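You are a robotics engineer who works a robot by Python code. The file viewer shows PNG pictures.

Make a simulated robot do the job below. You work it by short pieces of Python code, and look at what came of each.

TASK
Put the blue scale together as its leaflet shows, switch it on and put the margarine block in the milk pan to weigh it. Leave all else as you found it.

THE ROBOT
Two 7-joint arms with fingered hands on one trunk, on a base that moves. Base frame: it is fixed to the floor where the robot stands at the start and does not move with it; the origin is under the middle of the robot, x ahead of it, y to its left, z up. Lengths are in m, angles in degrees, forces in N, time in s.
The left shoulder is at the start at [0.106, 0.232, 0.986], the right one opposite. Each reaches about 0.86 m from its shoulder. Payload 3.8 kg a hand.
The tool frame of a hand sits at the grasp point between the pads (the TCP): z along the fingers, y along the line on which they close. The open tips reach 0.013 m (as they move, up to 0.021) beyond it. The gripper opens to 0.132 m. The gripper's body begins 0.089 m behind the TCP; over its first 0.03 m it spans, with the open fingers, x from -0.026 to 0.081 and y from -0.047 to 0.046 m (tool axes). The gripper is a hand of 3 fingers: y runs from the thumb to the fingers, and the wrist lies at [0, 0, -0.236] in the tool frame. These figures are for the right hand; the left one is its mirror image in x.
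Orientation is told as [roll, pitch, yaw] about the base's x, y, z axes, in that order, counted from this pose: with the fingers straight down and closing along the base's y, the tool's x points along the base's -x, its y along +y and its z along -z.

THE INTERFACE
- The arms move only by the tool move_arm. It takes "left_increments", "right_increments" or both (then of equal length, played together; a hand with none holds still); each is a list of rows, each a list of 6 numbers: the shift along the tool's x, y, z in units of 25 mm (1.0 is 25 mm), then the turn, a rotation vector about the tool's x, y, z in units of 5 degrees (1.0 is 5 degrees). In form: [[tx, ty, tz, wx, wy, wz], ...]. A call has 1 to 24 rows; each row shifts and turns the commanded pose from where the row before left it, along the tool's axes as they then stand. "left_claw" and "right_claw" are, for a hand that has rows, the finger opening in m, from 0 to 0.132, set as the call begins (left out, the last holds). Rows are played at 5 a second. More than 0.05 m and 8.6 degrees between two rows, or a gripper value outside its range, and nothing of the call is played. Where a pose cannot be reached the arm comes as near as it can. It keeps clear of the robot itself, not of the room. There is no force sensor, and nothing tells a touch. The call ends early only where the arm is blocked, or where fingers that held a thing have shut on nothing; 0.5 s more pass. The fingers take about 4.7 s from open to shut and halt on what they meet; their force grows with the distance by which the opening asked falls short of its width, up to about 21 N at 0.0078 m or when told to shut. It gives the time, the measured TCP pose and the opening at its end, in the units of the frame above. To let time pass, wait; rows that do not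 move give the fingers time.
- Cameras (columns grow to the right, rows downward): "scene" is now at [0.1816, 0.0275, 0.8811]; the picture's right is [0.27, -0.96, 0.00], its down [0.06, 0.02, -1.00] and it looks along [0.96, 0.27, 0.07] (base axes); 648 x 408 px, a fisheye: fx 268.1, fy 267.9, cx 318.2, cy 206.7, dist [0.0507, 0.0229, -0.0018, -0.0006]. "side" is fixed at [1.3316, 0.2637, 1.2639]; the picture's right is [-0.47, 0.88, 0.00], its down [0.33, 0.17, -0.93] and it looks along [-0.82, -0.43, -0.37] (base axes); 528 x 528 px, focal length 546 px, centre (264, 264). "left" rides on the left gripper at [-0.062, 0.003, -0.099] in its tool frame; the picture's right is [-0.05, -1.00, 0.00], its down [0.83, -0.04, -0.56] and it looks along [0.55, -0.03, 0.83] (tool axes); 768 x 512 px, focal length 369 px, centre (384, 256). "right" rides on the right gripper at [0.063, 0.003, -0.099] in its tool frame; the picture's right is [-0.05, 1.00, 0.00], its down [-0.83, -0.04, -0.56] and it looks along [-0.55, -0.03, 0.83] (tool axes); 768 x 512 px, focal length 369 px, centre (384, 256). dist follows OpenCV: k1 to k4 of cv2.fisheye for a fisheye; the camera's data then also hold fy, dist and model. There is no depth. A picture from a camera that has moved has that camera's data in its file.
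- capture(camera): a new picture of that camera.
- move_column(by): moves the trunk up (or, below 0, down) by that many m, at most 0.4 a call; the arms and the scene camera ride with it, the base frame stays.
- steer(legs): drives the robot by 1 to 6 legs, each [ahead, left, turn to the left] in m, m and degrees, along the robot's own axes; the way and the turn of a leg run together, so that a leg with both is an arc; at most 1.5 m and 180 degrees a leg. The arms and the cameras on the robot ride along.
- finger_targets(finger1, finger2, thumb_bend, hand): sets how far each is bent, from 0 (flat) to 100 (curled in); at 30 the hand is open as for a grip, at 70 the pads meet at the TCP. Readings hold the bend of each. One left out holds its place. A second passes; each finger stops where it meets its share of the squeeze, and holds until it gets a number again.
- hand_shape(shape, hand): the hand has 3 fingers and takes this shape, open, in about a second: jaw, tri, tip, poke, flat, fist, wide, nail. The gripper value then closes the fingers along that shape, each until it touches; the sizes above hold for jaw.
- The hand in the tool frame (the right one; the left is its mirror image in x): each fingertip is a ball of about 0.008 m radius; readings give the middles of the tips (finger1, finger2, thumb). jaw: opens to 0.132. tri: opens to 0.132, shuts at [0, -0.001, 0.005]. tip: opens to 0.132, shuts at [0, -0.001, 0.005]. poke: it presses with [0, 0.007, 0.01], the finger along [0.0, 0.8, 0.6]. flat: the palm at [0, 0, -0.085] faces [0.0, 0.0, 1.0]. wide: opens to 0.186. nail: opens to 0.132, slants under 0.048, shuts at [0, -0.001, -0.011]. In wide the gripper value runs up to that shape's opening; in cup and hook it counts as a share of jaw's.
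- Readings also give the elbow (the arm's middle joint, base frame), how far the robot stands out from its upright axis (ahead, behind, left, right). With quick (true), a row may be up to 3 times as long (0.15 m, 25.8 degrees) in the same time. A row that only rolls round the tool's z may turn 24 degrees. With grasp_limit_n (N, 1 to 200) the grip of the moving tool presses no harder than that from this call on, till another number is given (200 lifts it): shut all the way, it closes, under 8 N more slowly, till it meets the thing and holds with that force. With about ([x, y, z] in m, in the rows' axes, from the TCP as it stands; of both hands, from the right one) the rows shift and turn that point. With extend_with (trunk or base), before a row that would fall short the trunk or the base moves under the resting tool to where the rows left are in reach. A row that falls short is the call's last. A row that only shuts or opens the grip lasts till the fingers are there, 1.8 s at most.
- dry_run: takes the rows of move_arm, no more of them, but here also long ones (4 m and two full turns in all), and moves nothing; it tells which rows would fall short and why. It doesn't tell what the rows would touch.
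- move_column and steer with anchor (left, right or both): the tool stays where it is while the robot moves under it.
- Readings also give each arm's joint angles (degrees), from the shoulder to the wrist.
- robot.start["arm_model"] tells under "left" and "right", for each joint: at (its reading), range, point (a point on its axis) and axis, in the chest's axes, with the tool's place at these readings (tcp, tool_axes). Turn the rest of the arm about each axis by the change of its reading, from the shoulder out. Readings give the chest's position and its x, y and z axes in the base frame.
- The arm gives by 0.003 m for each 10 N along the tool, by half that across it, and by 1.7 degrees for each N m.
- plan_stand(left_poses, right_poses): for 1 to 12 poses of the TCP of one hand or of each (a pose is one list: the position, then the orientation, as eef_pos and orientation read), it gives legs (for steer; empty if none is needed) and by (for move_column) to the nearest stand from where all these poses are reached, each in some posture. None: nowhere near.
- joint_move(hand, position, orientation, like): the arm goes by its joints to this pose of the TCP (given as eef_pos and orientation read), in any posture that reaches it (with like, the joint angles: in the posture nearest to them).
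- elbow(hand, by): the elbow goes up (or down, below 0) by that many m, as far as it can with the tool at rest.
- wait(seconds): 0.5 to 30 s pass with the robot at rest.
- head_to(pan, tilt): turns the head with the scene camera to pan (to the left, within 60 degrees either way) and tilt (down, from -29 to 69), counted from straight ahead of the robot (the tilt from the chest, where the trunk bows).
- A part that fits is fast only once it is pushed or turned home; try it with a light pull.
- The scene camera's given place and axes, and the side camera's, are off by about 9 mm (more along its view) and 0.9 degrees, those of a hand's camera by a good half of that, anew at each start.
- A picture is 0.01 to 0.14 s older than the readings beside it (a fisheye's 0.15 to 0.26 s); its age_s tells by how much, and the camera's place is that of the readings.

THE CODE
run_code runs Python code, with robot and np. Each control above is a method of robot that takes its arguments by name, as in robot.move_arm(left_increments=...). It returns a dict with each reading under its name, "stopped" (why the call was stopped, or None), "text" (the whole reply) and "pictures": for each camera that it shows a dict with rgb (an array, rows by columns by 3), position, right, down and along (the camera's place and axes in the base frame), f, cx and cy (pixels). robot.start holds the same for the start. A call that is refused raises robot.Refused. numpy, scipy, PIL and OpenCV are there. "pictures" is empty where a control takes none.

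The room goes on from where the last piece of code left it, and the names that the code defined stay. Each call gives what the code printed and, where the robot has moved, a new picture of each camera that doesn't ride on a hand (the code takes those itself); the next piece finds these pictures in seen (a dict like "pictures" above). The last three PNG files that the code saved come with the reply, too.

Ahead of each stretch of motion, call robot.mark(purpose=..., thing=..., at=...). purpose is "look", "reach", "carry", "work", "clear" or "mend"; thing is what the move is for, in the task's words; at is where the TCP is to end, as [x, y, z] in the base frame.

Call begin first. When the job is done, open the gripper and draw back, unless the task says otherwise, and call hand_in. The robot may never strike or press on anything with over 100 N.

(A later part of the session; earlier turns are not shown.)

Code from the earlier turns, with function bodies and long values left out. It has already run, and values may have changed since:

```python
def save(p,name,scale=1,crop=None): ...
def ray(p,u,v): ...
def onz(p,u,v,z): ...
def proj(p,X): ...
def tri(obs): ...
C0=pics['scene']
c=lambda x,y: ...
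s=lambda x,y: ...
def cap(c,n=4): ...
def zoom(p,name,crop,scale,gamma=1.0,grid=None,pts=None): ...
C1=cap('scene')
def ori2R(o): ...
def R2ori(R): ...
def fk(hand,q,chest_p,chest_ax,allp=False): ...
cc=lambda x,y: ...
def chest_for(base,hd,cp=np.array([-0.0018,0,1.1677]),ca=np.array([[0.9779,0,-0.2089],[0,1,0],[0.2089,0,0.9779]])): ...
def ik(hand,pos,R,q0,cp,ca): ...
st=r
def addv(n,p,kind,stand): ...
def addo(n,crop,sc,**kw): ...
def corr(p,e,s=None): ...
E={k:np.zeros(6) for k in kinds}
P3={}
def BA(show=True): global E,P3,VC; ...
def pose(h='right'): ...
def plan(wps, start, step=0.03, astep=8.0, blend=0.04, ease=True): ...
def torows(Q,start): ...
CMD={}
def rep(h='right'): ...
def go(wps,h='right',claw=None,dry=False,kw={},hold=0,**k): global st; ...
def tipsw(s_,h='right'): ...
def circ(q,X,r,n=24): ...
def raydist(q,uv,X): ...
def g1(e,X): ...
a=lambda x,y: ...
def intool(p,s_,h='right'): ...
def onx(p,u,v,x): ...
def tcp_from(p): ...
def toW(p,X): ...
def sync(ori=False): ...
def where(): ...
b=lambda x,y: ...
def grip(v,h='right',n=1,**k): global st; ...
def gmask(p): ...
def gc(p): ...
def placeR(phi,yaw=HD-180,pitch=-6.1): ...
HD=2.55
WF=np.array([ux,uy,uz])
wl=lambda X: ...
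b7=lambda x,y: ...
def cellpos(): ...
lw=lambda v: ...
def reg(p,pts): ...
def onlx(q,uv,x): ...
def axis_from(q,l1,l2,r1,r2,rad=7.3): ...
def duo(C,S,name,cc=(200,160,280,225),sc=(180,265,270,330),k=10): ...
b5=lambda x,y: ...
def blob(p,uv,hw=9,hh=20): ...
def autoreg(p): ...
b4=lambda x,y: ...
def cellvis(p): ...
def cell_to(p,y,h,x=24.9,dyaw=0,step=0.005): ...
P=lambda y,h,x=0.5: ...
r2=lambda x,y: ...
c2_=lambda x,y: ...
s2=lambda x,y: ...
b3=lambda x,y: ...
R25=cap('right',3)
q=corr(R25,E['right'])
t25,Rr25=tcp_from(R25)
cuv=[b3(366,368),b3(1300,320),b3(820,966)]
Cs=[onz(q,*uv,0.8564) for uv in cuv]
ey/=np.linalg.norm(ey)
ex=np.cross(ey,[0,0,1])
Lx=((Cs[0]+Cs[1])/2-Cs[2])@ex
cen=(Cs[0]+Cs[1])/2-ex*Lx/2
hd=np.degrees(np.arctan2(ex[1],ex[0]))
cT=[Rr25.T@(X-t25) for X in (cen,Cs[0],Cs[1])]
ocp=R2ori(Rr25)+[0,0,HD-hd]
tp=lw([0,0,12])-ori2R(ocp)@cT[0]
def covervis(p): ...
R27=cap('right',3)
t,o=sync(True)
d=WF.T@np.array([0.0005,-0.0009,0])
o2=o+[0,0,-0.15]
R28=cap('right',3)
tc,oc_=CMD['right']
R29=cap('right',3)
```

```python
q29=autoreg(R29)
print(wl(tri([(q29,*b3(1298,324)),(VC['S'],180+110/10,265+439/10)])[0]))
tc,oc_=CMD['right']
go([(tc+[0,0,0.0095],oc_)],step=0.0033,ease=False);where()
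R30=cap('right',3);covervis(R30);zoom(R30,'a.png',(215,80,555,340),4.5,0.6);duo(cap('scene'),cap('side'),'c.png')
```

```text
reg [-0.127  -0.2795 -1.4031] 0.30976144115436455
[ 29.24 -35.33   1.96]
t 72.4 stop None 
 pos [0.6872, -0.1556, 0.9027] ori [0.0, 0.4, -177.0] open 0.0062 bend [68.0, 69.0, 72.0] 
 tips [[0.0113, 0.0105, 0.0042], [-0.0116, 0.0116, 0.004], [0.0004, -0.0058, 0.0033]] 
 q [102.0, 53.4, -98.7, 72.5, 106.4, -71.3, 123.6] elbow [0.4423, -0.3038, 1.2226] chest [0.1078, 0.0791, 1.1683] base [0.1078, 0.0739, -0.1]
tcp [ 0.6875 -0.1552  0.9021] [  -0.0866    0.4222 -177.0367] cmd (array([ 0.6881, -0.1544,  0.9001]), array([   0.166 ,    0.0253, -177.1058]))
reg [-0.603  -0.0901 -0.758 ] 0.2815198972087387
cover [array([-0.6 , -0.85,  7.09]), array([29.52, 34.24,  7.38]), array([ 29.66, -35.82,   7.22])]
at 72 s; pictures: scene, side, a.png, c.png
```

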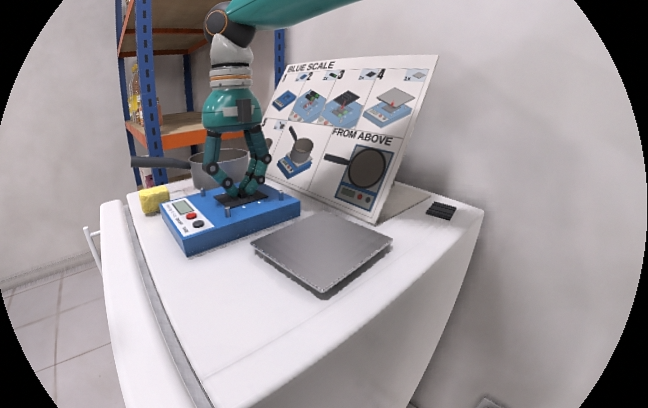

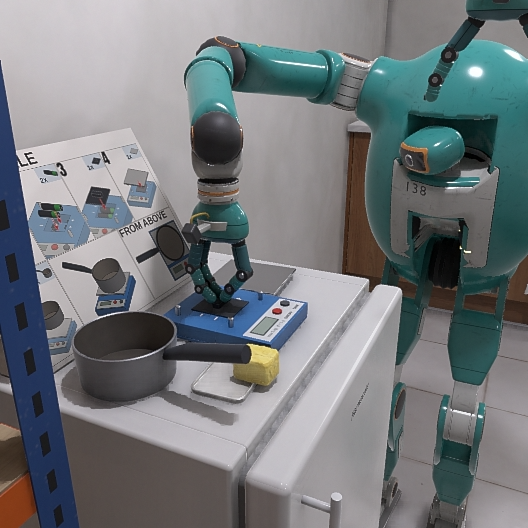

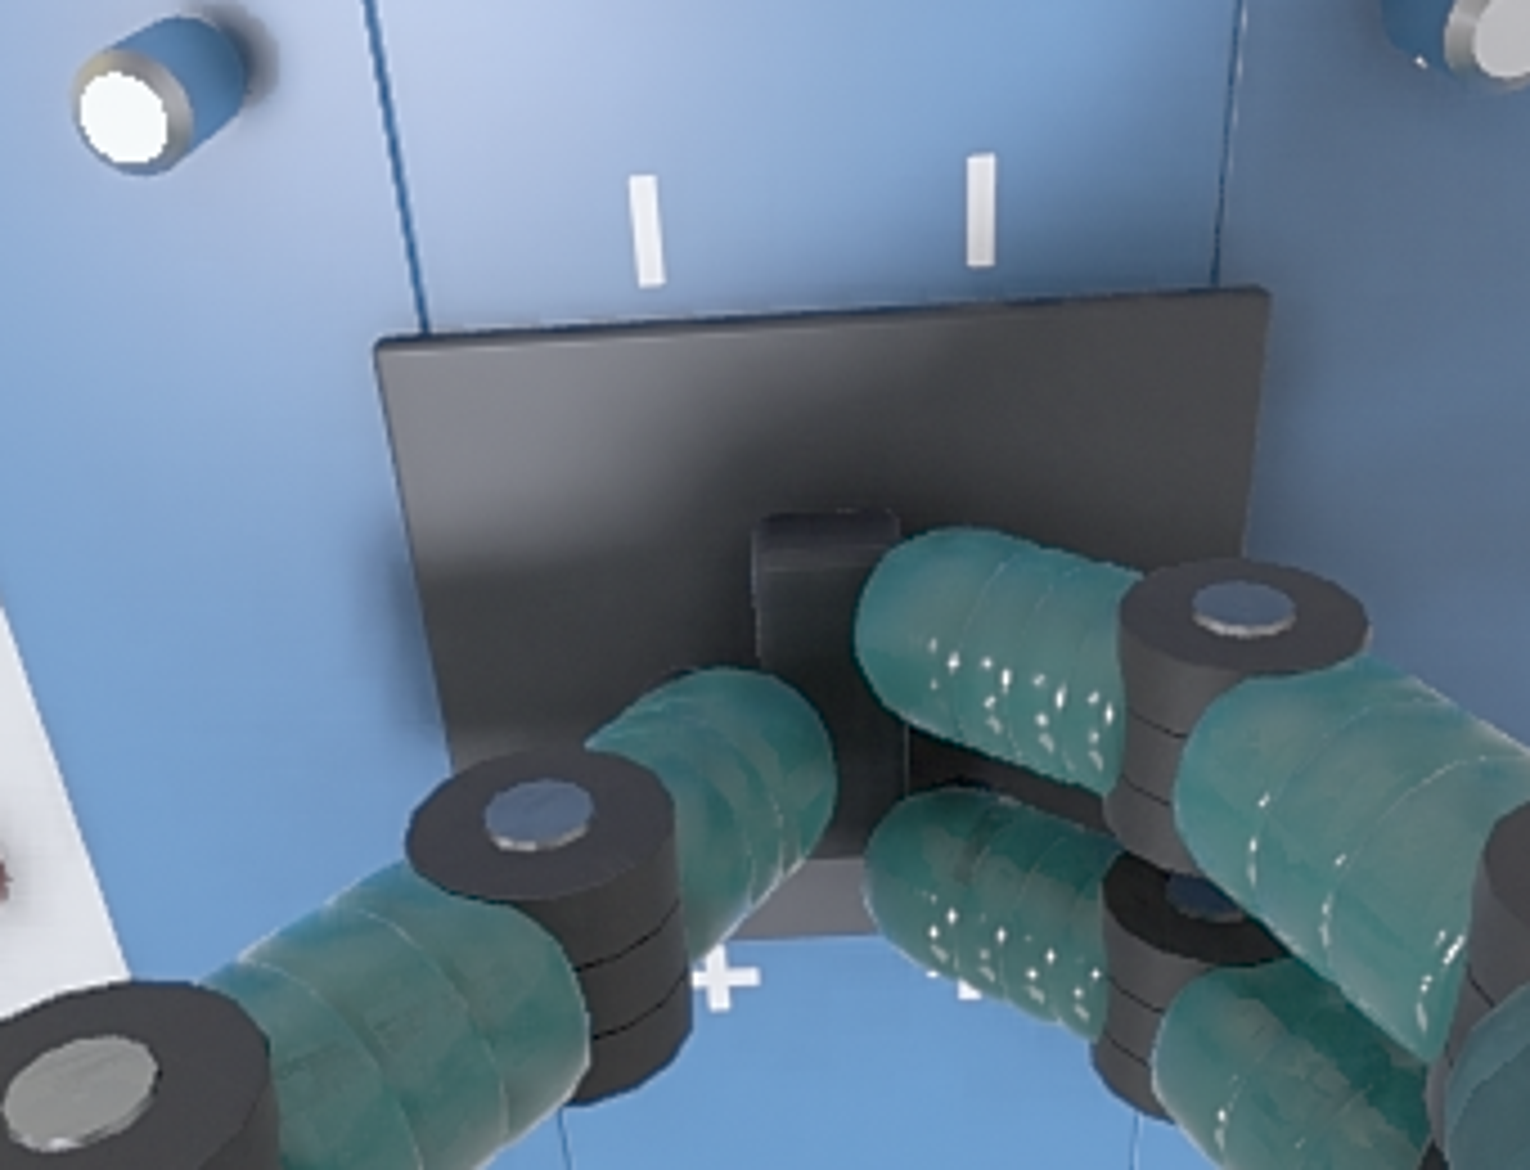

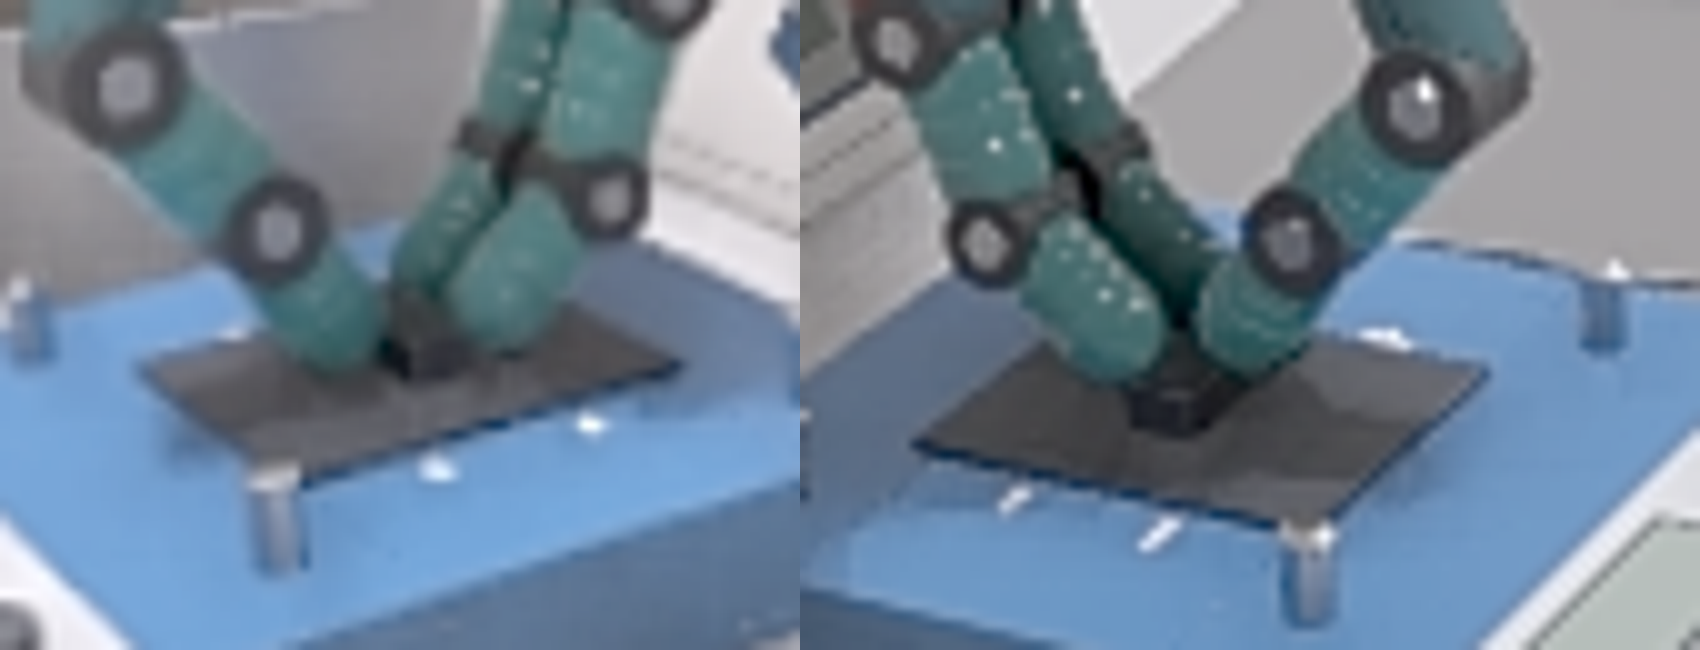

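```python
PL=np.array([P3[k] for k in('pl1','pl2','pl3','pl4')]);pc=PL.mean(0)
ex=(PL[2]+PL[3]-PL[0]-PL[1])/2;ey=(PL[1]+PL[3]-PL[0]-PL[2])/2;print(pc,np.linalg.norm(ex),np.linalg.norm(ey),np.degrees(np.arctan2(ex[1],ex[0])),np.degrees(np.arctan2(-ey[0],ey[1])))
exn,eyn=ex/np.linalg.norm(ex),ey/np.linalg.norm(ey)
for p,crop,k,nm in [(C1,(205,195,355,240),10,'a.png'),(C0,(490,225,648,270),10,'b.png')]:
    q=corr(p,E['scene'])
    pts=[proj(q,X) for X in PL]+[proj(q,pc+i*0.0453*exn+j*0.0502*eyn-[0,0,0.009]) for i in(-1,1) for j in(-1,1)]
    zoom(p,nm,crop,k,0.7,pts=pts)
    print(((np.array(pts)[4:,0]-crop[0])*k).round(),[round((proj(q,pc+i*0.0502*exn+j*0.0453*eyn-[0,0,0.009])[0]-crop[0])*k) for i in(-1,1) for j in(-1,1)])
```

```text
[ 0.5265 -0.1937  0.8653] 0.12161993904976198 0.13465121933203683 6.940834734264424 7.106453595751778
[1231.  515.  871.  258.] [1225, 574, 829, 280]
[1359.  724.  845.  273.] [1366, 791, 797, 284]
at 72 s; pictures: a.png, b.png
```

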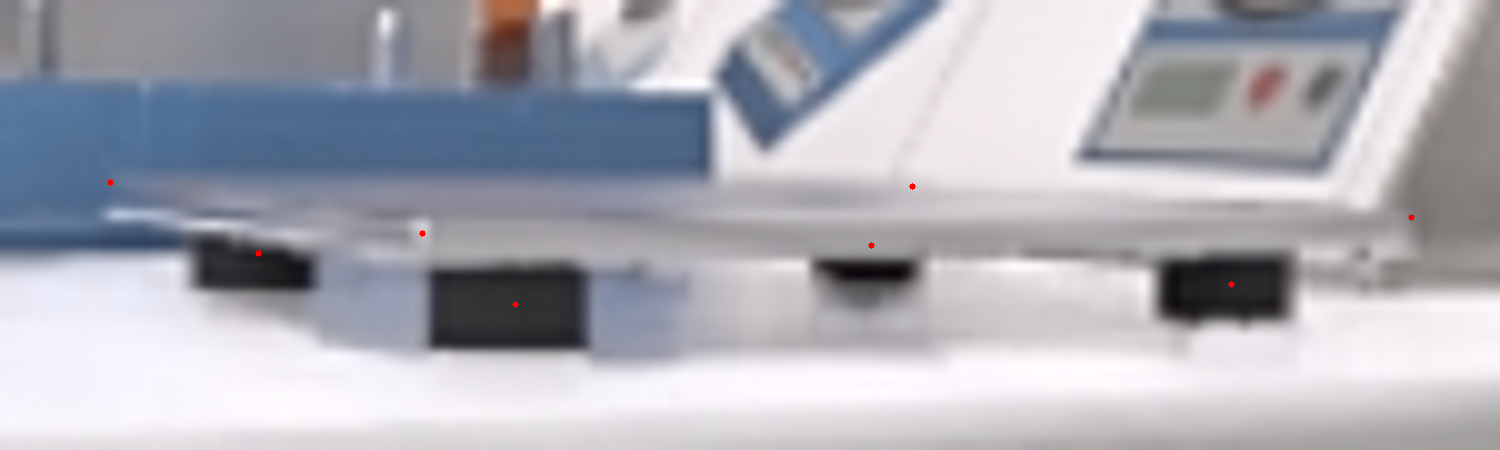

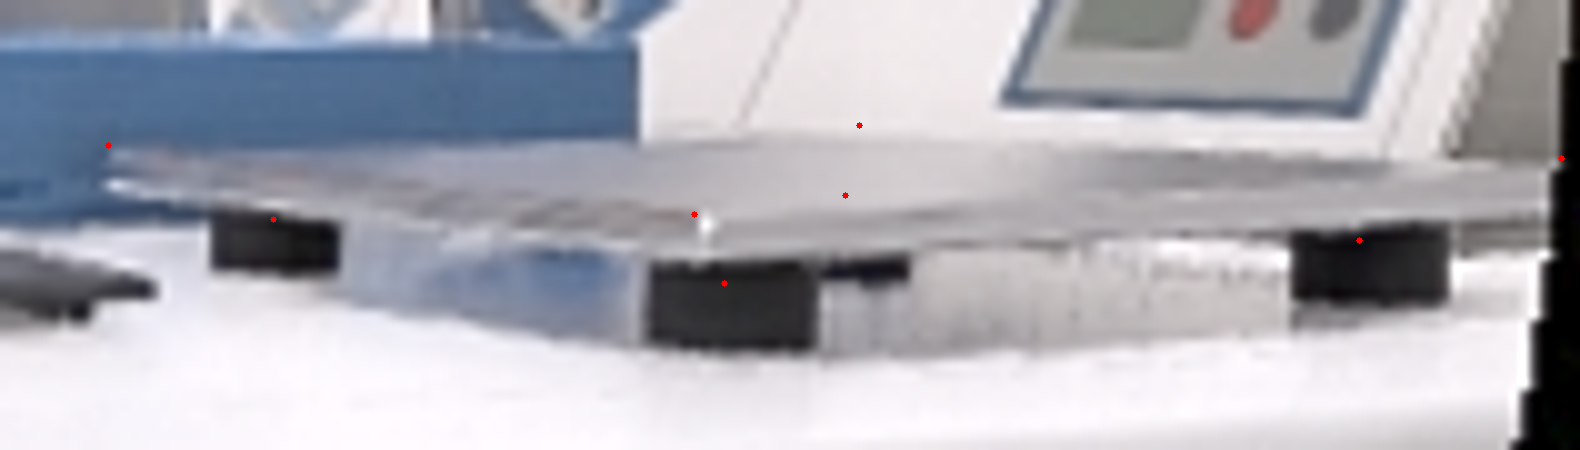

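```python
robot.mark(purpose='reach',thing='platform of the blue scale',at=[0.5265,-0.1937,0.869])
t,o=sync(True)
og=(0,0,-83.0)
w=[(t+[0,0,0.045],o),((0.535,-0.19,0.95),(0,0,-88)),((0.5265,-0.1937,0.905),og)]
print(len(plan(w,CMD['right'],step=0.016,astep=6,blend=0.03)))
go(w,step=0.016,astep=6,blend=0.03,claw=0.132,kw=dict(grasp_limit_n=15));where()
R31=cap('right',3);save(R31,'r.png',2);duo(cap('scene'),cap('side'),'c.png',cc=(230,150,410,310),sc=(180,220,320,330),k=5)
```

```text
tcp [ 0.6875 -0.1552  0.9021] [  -0.0866    0.4222 -177.0367]
20
t 76.9 stop None 
 pos [0.5256, -0.1913, 0.9041] ori [-0.5, 0.0, -83.4] open 0.1319 bend [30.0, 30.0, 28.0] 
 tips [[0.0116, 0.0738, 0.0048], [-0.0126, 0.0736, 0.0046], [-0.0001, -0.0766, 0.0041]] 
 q [99.5, 78.2, -97.1, 116.2, 94.9, -68.6, 50.0] elbow [0.3498, -0.4066, 1.2505] chest [0.1071, 0.0771, 1.168] base [0.1078, 0.0739, -0.1]
tcp [ 0.5254 -0.1902  0.9031] [ -0.4277  -0.1107 -83.3403] cmd (array([ 0.5265, -0.1937,  0.905 ]), array([  0.,   0., -83.]))
at 77 s; pictures: scene, side, r.png, c.png
```

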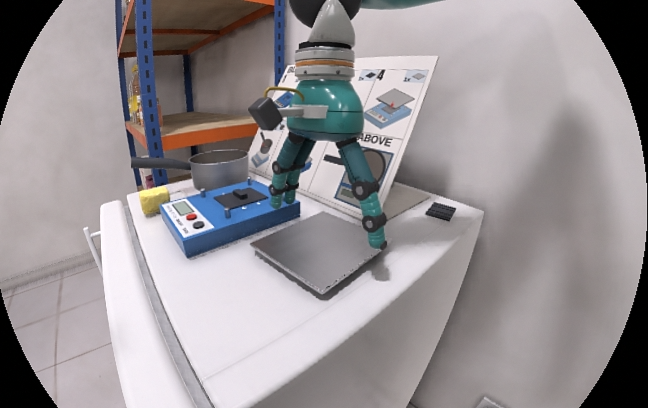

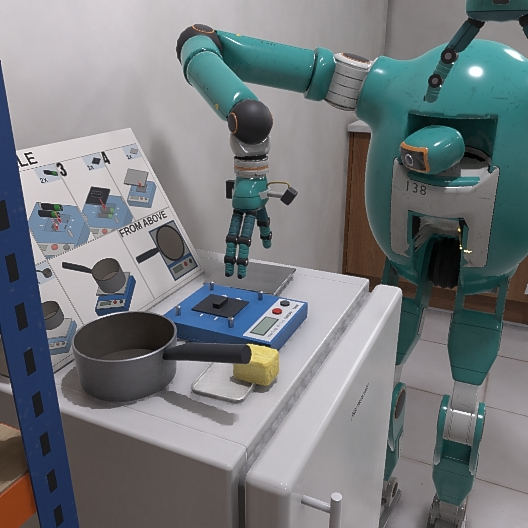

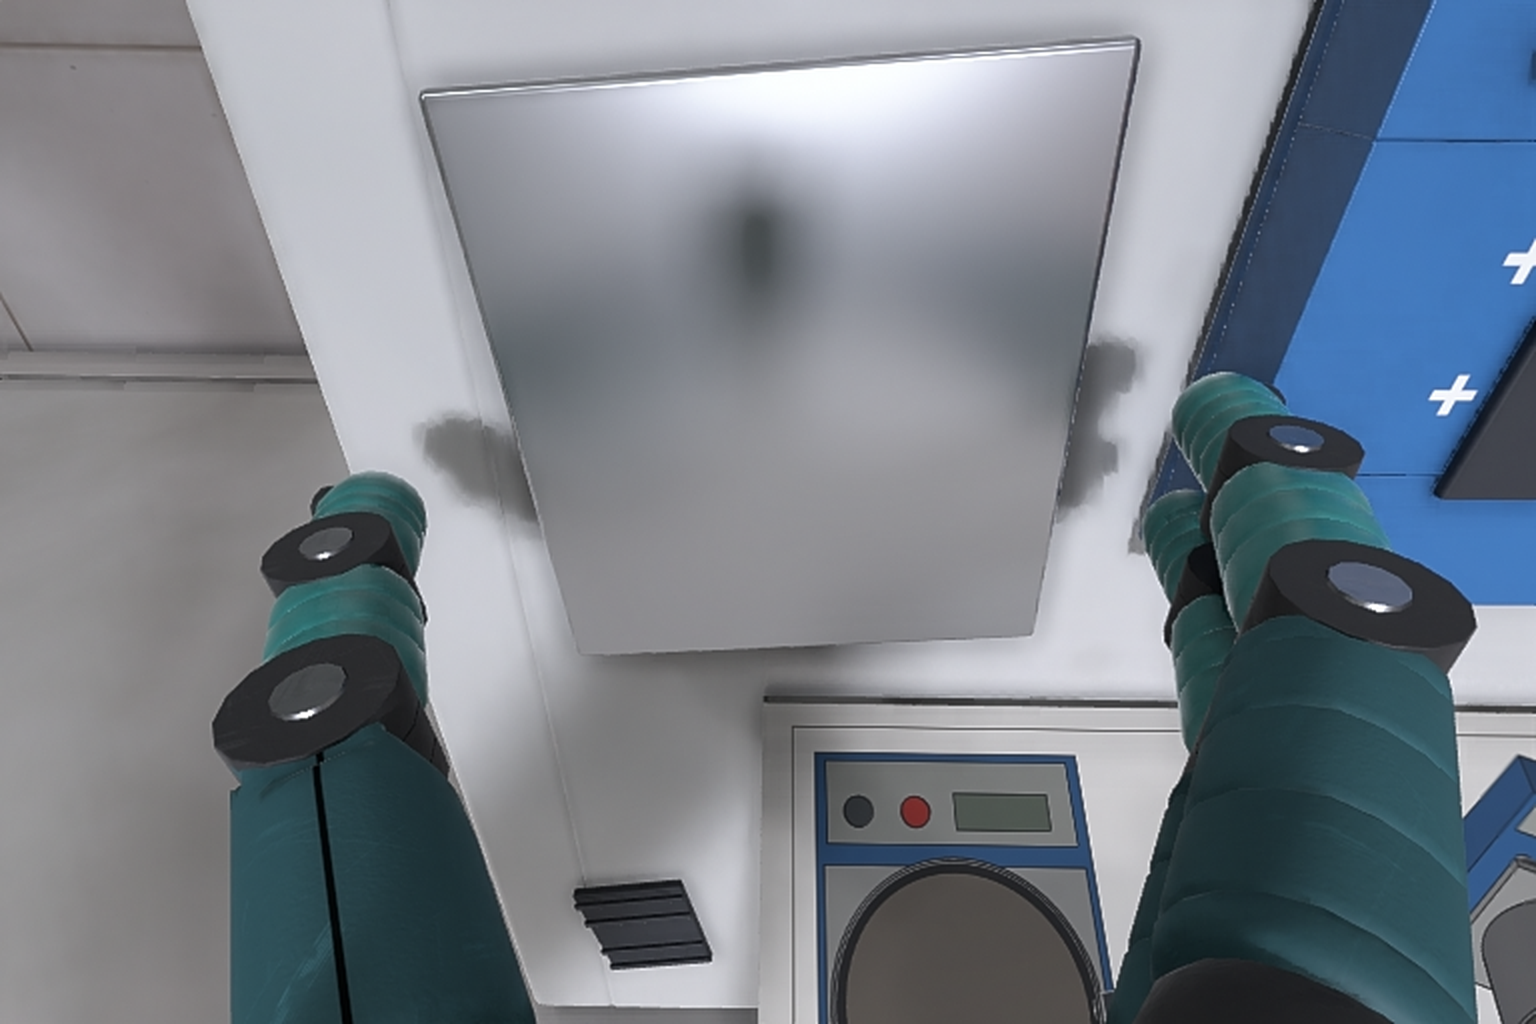

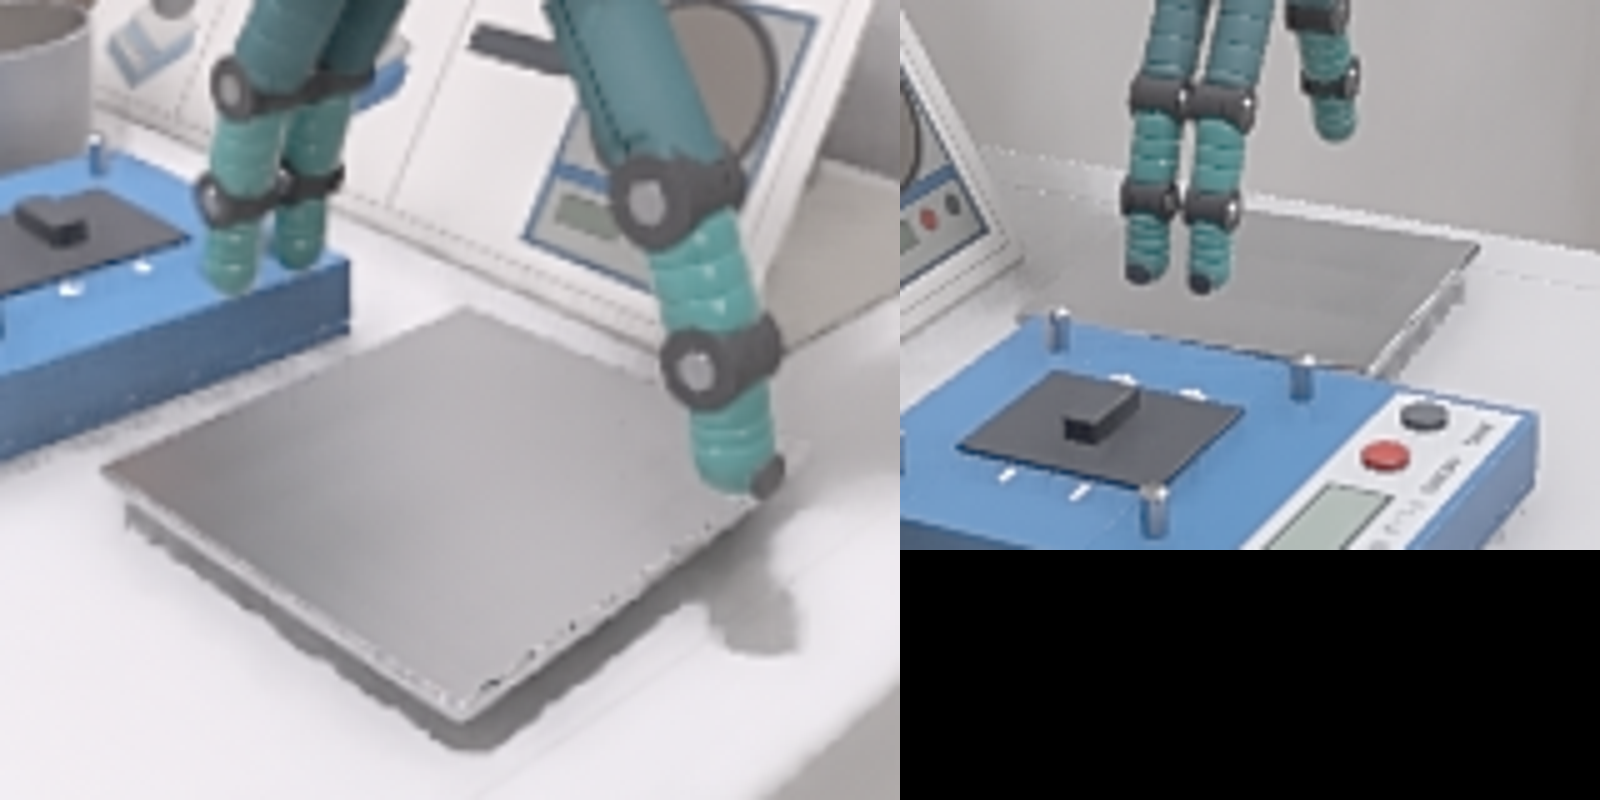

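```python
q=corr(R31,E['right'])
K=np.array([onz(q,u/2,v/2,0.8648) for u,v in [(578,656),(420,95),(1033,635),(1140,40)]]);print(K,K.mean(0))
ex=(K[2]+K[3]-K[0]-K[1])/2;ey=(K[1]+K[3]-K[0]-K[2])/2;print(np.linalg.norm(ex),np.linalg.norm(ey),np.degrees(np.arctan2(ex[1],ex[0])),np.degrees(np.arctan2(-ey[0],ey[1])))
print(onz(q,1374/2,141/2,0.8801),onz(q,1280/2,385/2,0.8801),wl(onz(q,1453/2,395/2,0.8801)))
t,o=sync(True)
hdp=(np.degrees(np.arctan2(ex[1],ex[0]))+np.degrees(np.arctan2(-ey[0],ey[1])))/2
og=(0,0,hdp-90);tg=np.r_[K.mean(0)[:2],0.8685];print(tg,tg+ori2R(og)@np.array([-0.012,0.085,0]),tg+ori2R(og)@np.array([0.012,0.085,0]))
if np.linalg.norm(tg[:2]-pc[:2])<0.003:
    go([(tg+[0,0,0.026],og),(tg,og)],step=0.009,blend=0.005);where()
    R32=cap('right',3);save(R32,'r.png',2);duo(cap('scene'),cap('side'),'c.png',cc=(230,170,410,310),sc=(180,220,320,330),k=5)
```

```text
[[ 0.4739 -0.2677  0.8648]
 [ 0.458  -0.1332  0.8648]
 [ 0.5967 -0.2518  0.8648]
 [ 0.5796 -0.1179  0.8648]] [ 0.527  -0.1926  0.8648]
0.12321223321392229 0.13520478374817693 7.262041209487259 7.019278269400085
[ 0.6148 -0.129   0.8801] [ 0.6186 -0.1708  0.8801] [-36.24 -11.37  -0.02]
tcp [ 0.5254 -0.1902  0.9031] [ -0.4277  -0.1107 -83.3403]
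[ 0.527  -0.1926  0.8685] [ 0.6128 -0.194   0.8685] [ 0.6099 -0.1702  0.8685]
t 78.2 stop None 
 pos [0.5269, -0.1938, 0.8694] ori [-0.1, 0.3, -82.8] open 0.1319 bend [30.0, 30.0, 28.0] 
 tips [[0.0116, 0.0738, 0.0048], [-0.0126, 0.0736, 0.0046], [-0.0001, -0.0766, 0.0041]] 
 q [95.4, 76.5, -98.1, 114.5, 91.3, -64.8, 49.5] elbow [0.3533, -0.4055, 1.2302] chest [0.1071, 0.0771, 1.1679] base [0.1078, 0.0739, -0.1]
tcp [ 0.5274 -0.1941  0.8696] [ -0.1942   0.2286 -82.7621] cmd (array([ 0.527 , -0.1926,  0.8685]), array([  0.    ,   0.    , -82.8593]))
at 78 s; pictures: scene, side, r.png, c.png
```

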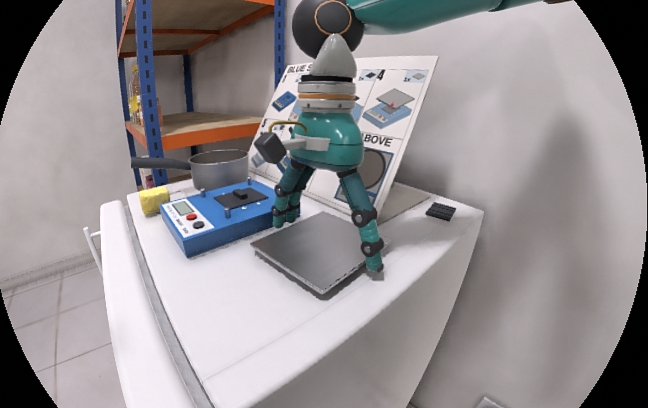

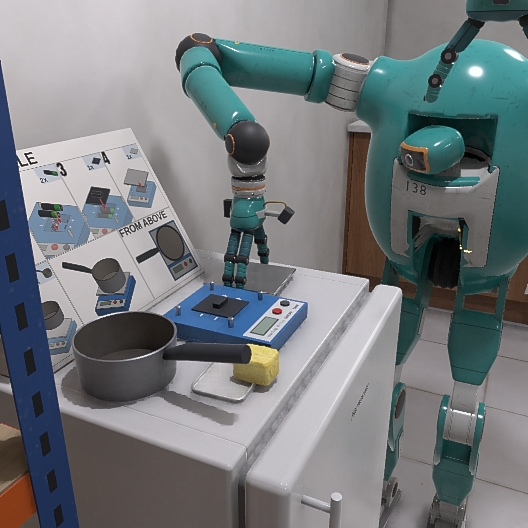

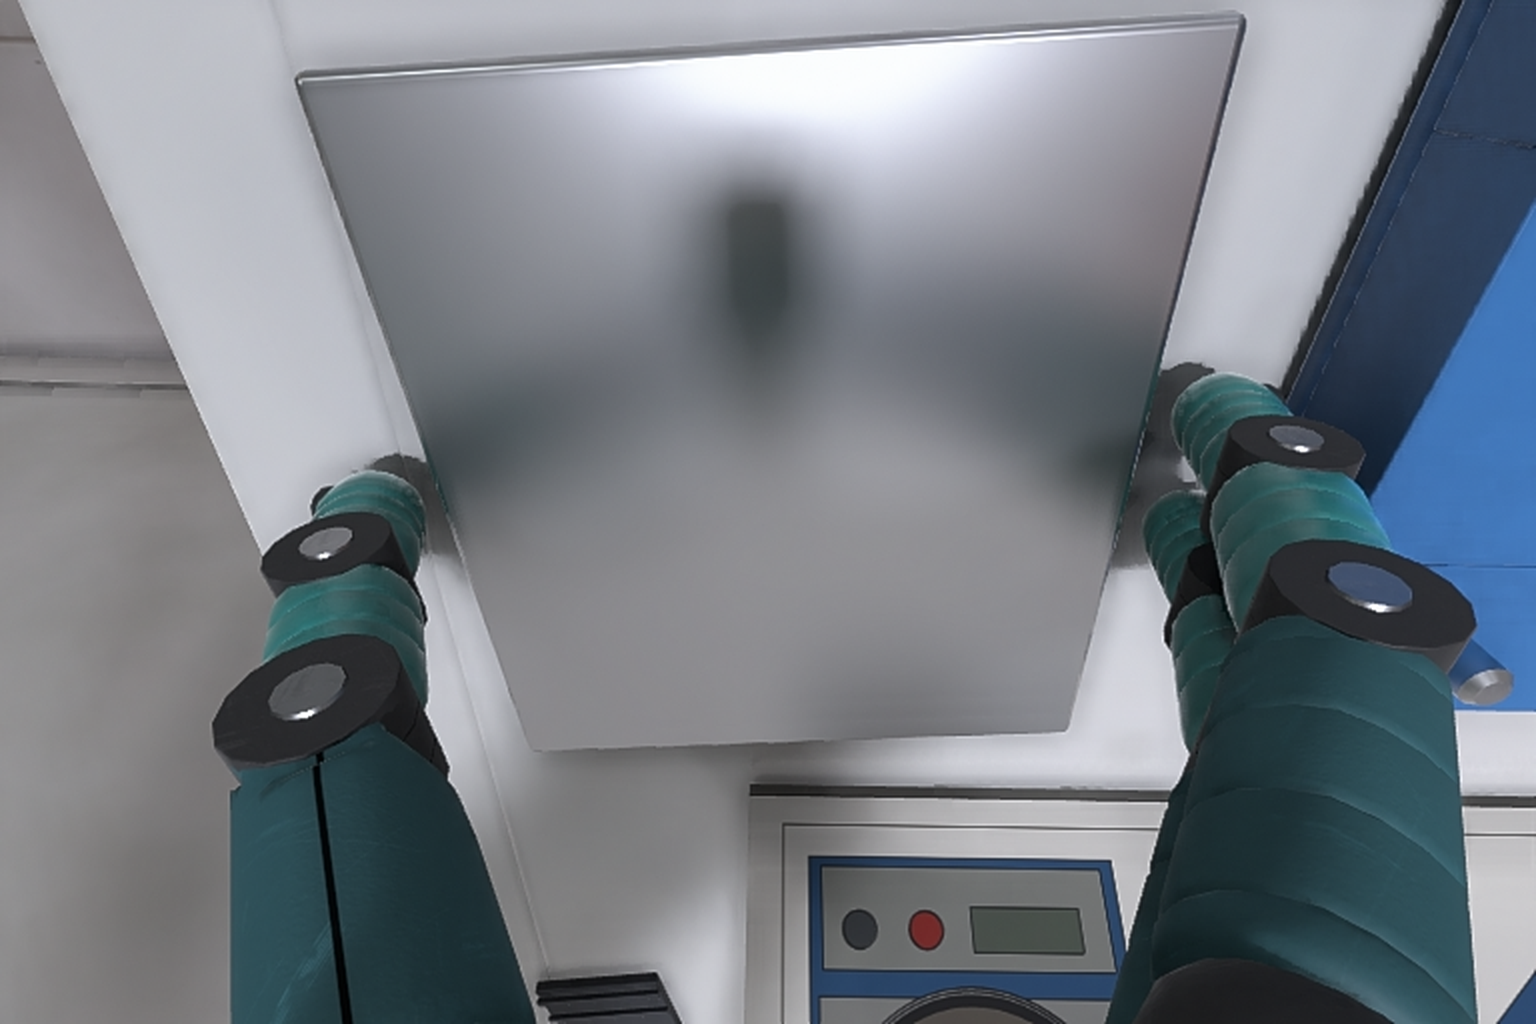

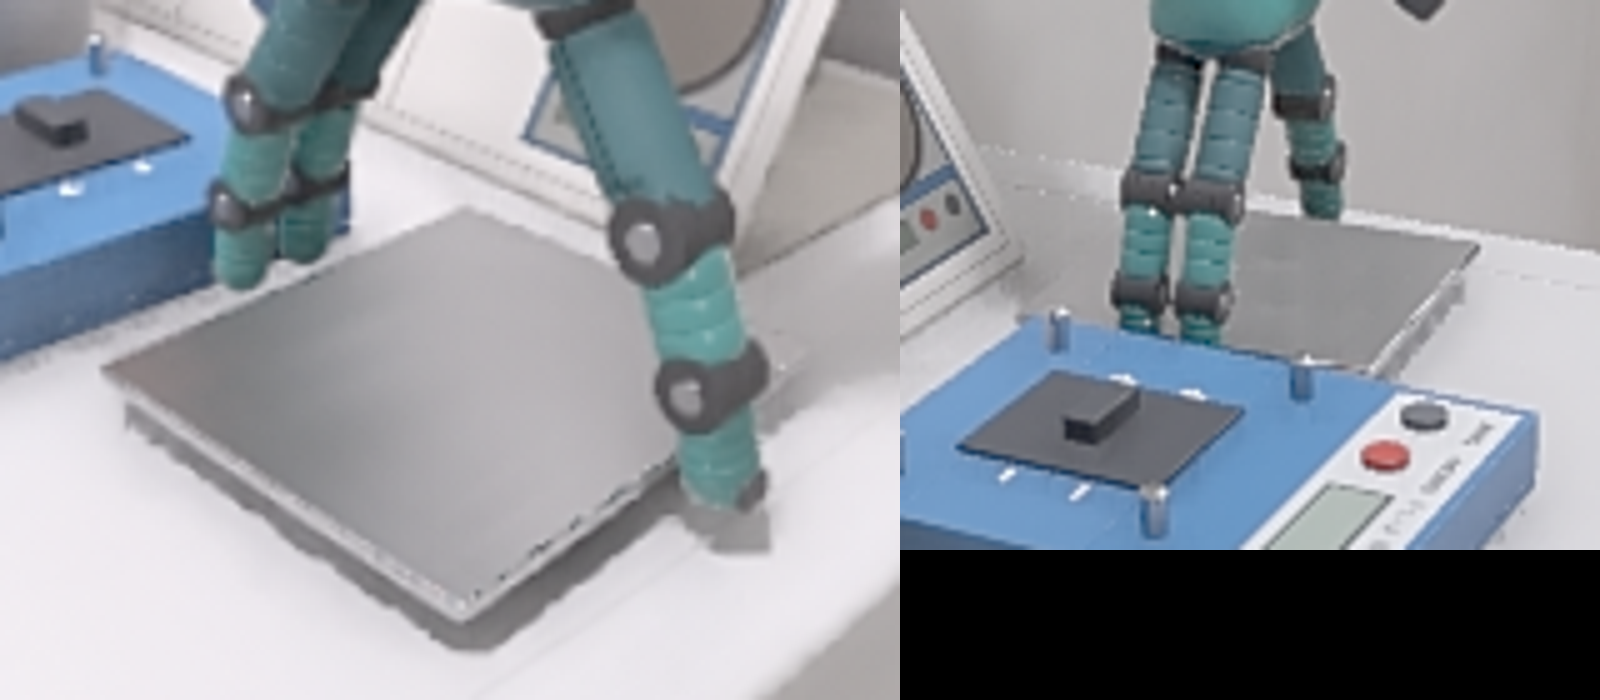

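```python
t,o=sync(True)
go([(t+[0,0.0005,-0.0016],o)],ease=False,claw=0.10,kw=dict(grasp_limit_n=14),hold=4);where()
R33=cap('right',3);save(R33,'a.png',2)
if st['right_opening']>0.115:
    robot.mark(purpose='carry',thing='platform of the blue scale',at=[0.6885,-0.157,0.902])
    t,o=sync(True)
    go([(t+[0,0,0.025],o)],step=0.008);where()
    R34=cap('right',3);save(R34,'r.png',2);duo(cap('scene'),cap('side'),'c.png',cc=(230,160,410,300),sc=(180,220,320,330),k=5)
```

```text
tcp [ 0.5274 -0.1941  0.8696] [ -0.1942   0.2286 -82.7621]
t 79.5 stop None 
 pos [0.5287, -0.1949, 0.8675] ori [-0.1, 0.3, -82.8] open 0.1201 bend [34.0, 34.0, 33.0] 
 tips [[0.012, 0.0669, 0.0059], [-0.0116, 0.0665, 0.0048], [-0.0001, -0.0692, 0.0053]] 
 q [95.3, 76.5, -98.1, 114.5, 91.2, -64.7, 49.5] elbow [0.3533, -0.4055, 1.2302] chest [0.1071, 0.0771, 1.1679] base [0.1078, 0.0739, -0.1]
tcp [ 0.5283 -0.1941  0.8678] [ -0.1166   0.1913 -82.747 ] cmd (array([ 0.5274, -0.1936,  0.868 ]), array([ -0.1942,   0.2286, -82.7621]))
tcp [ 0.5283 -0.1941  0.8678] [ -0.1166   0.1913 -82.747 ]
t 80.8 stop None 
 pos [0.5263, -0.1943, 0.8944] ori [0.0, 0.3, -82.8] open 0.1195 bend [34.0, 34.0, 34.0] 
 tips [[0.012, 0.0669, 0.0059], [-0.0116, 0.0665, 0.0048], [-0.0001, -0.0692, 0.0053]] 
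 q [97.5, 78.3, -96.4, 115.7, 93.7, -67.6, 48.8] elbow [0.3468, -0.41, 1.2408] chest [0.1071, 0.0771, 1.168] base [0.1078, 0.0739, -0.1]
tcp [ 0.5284 -0.1939  0.895 ] [  0.0596   0.2339 -82.7057] cmd (array([ 0.5283, -0.1941,  0.8928]), array([ -0.1166,   0.1913, -82.747 ]))
at 81 s; pictures: scene, side, a.png, r.png, c.png
```

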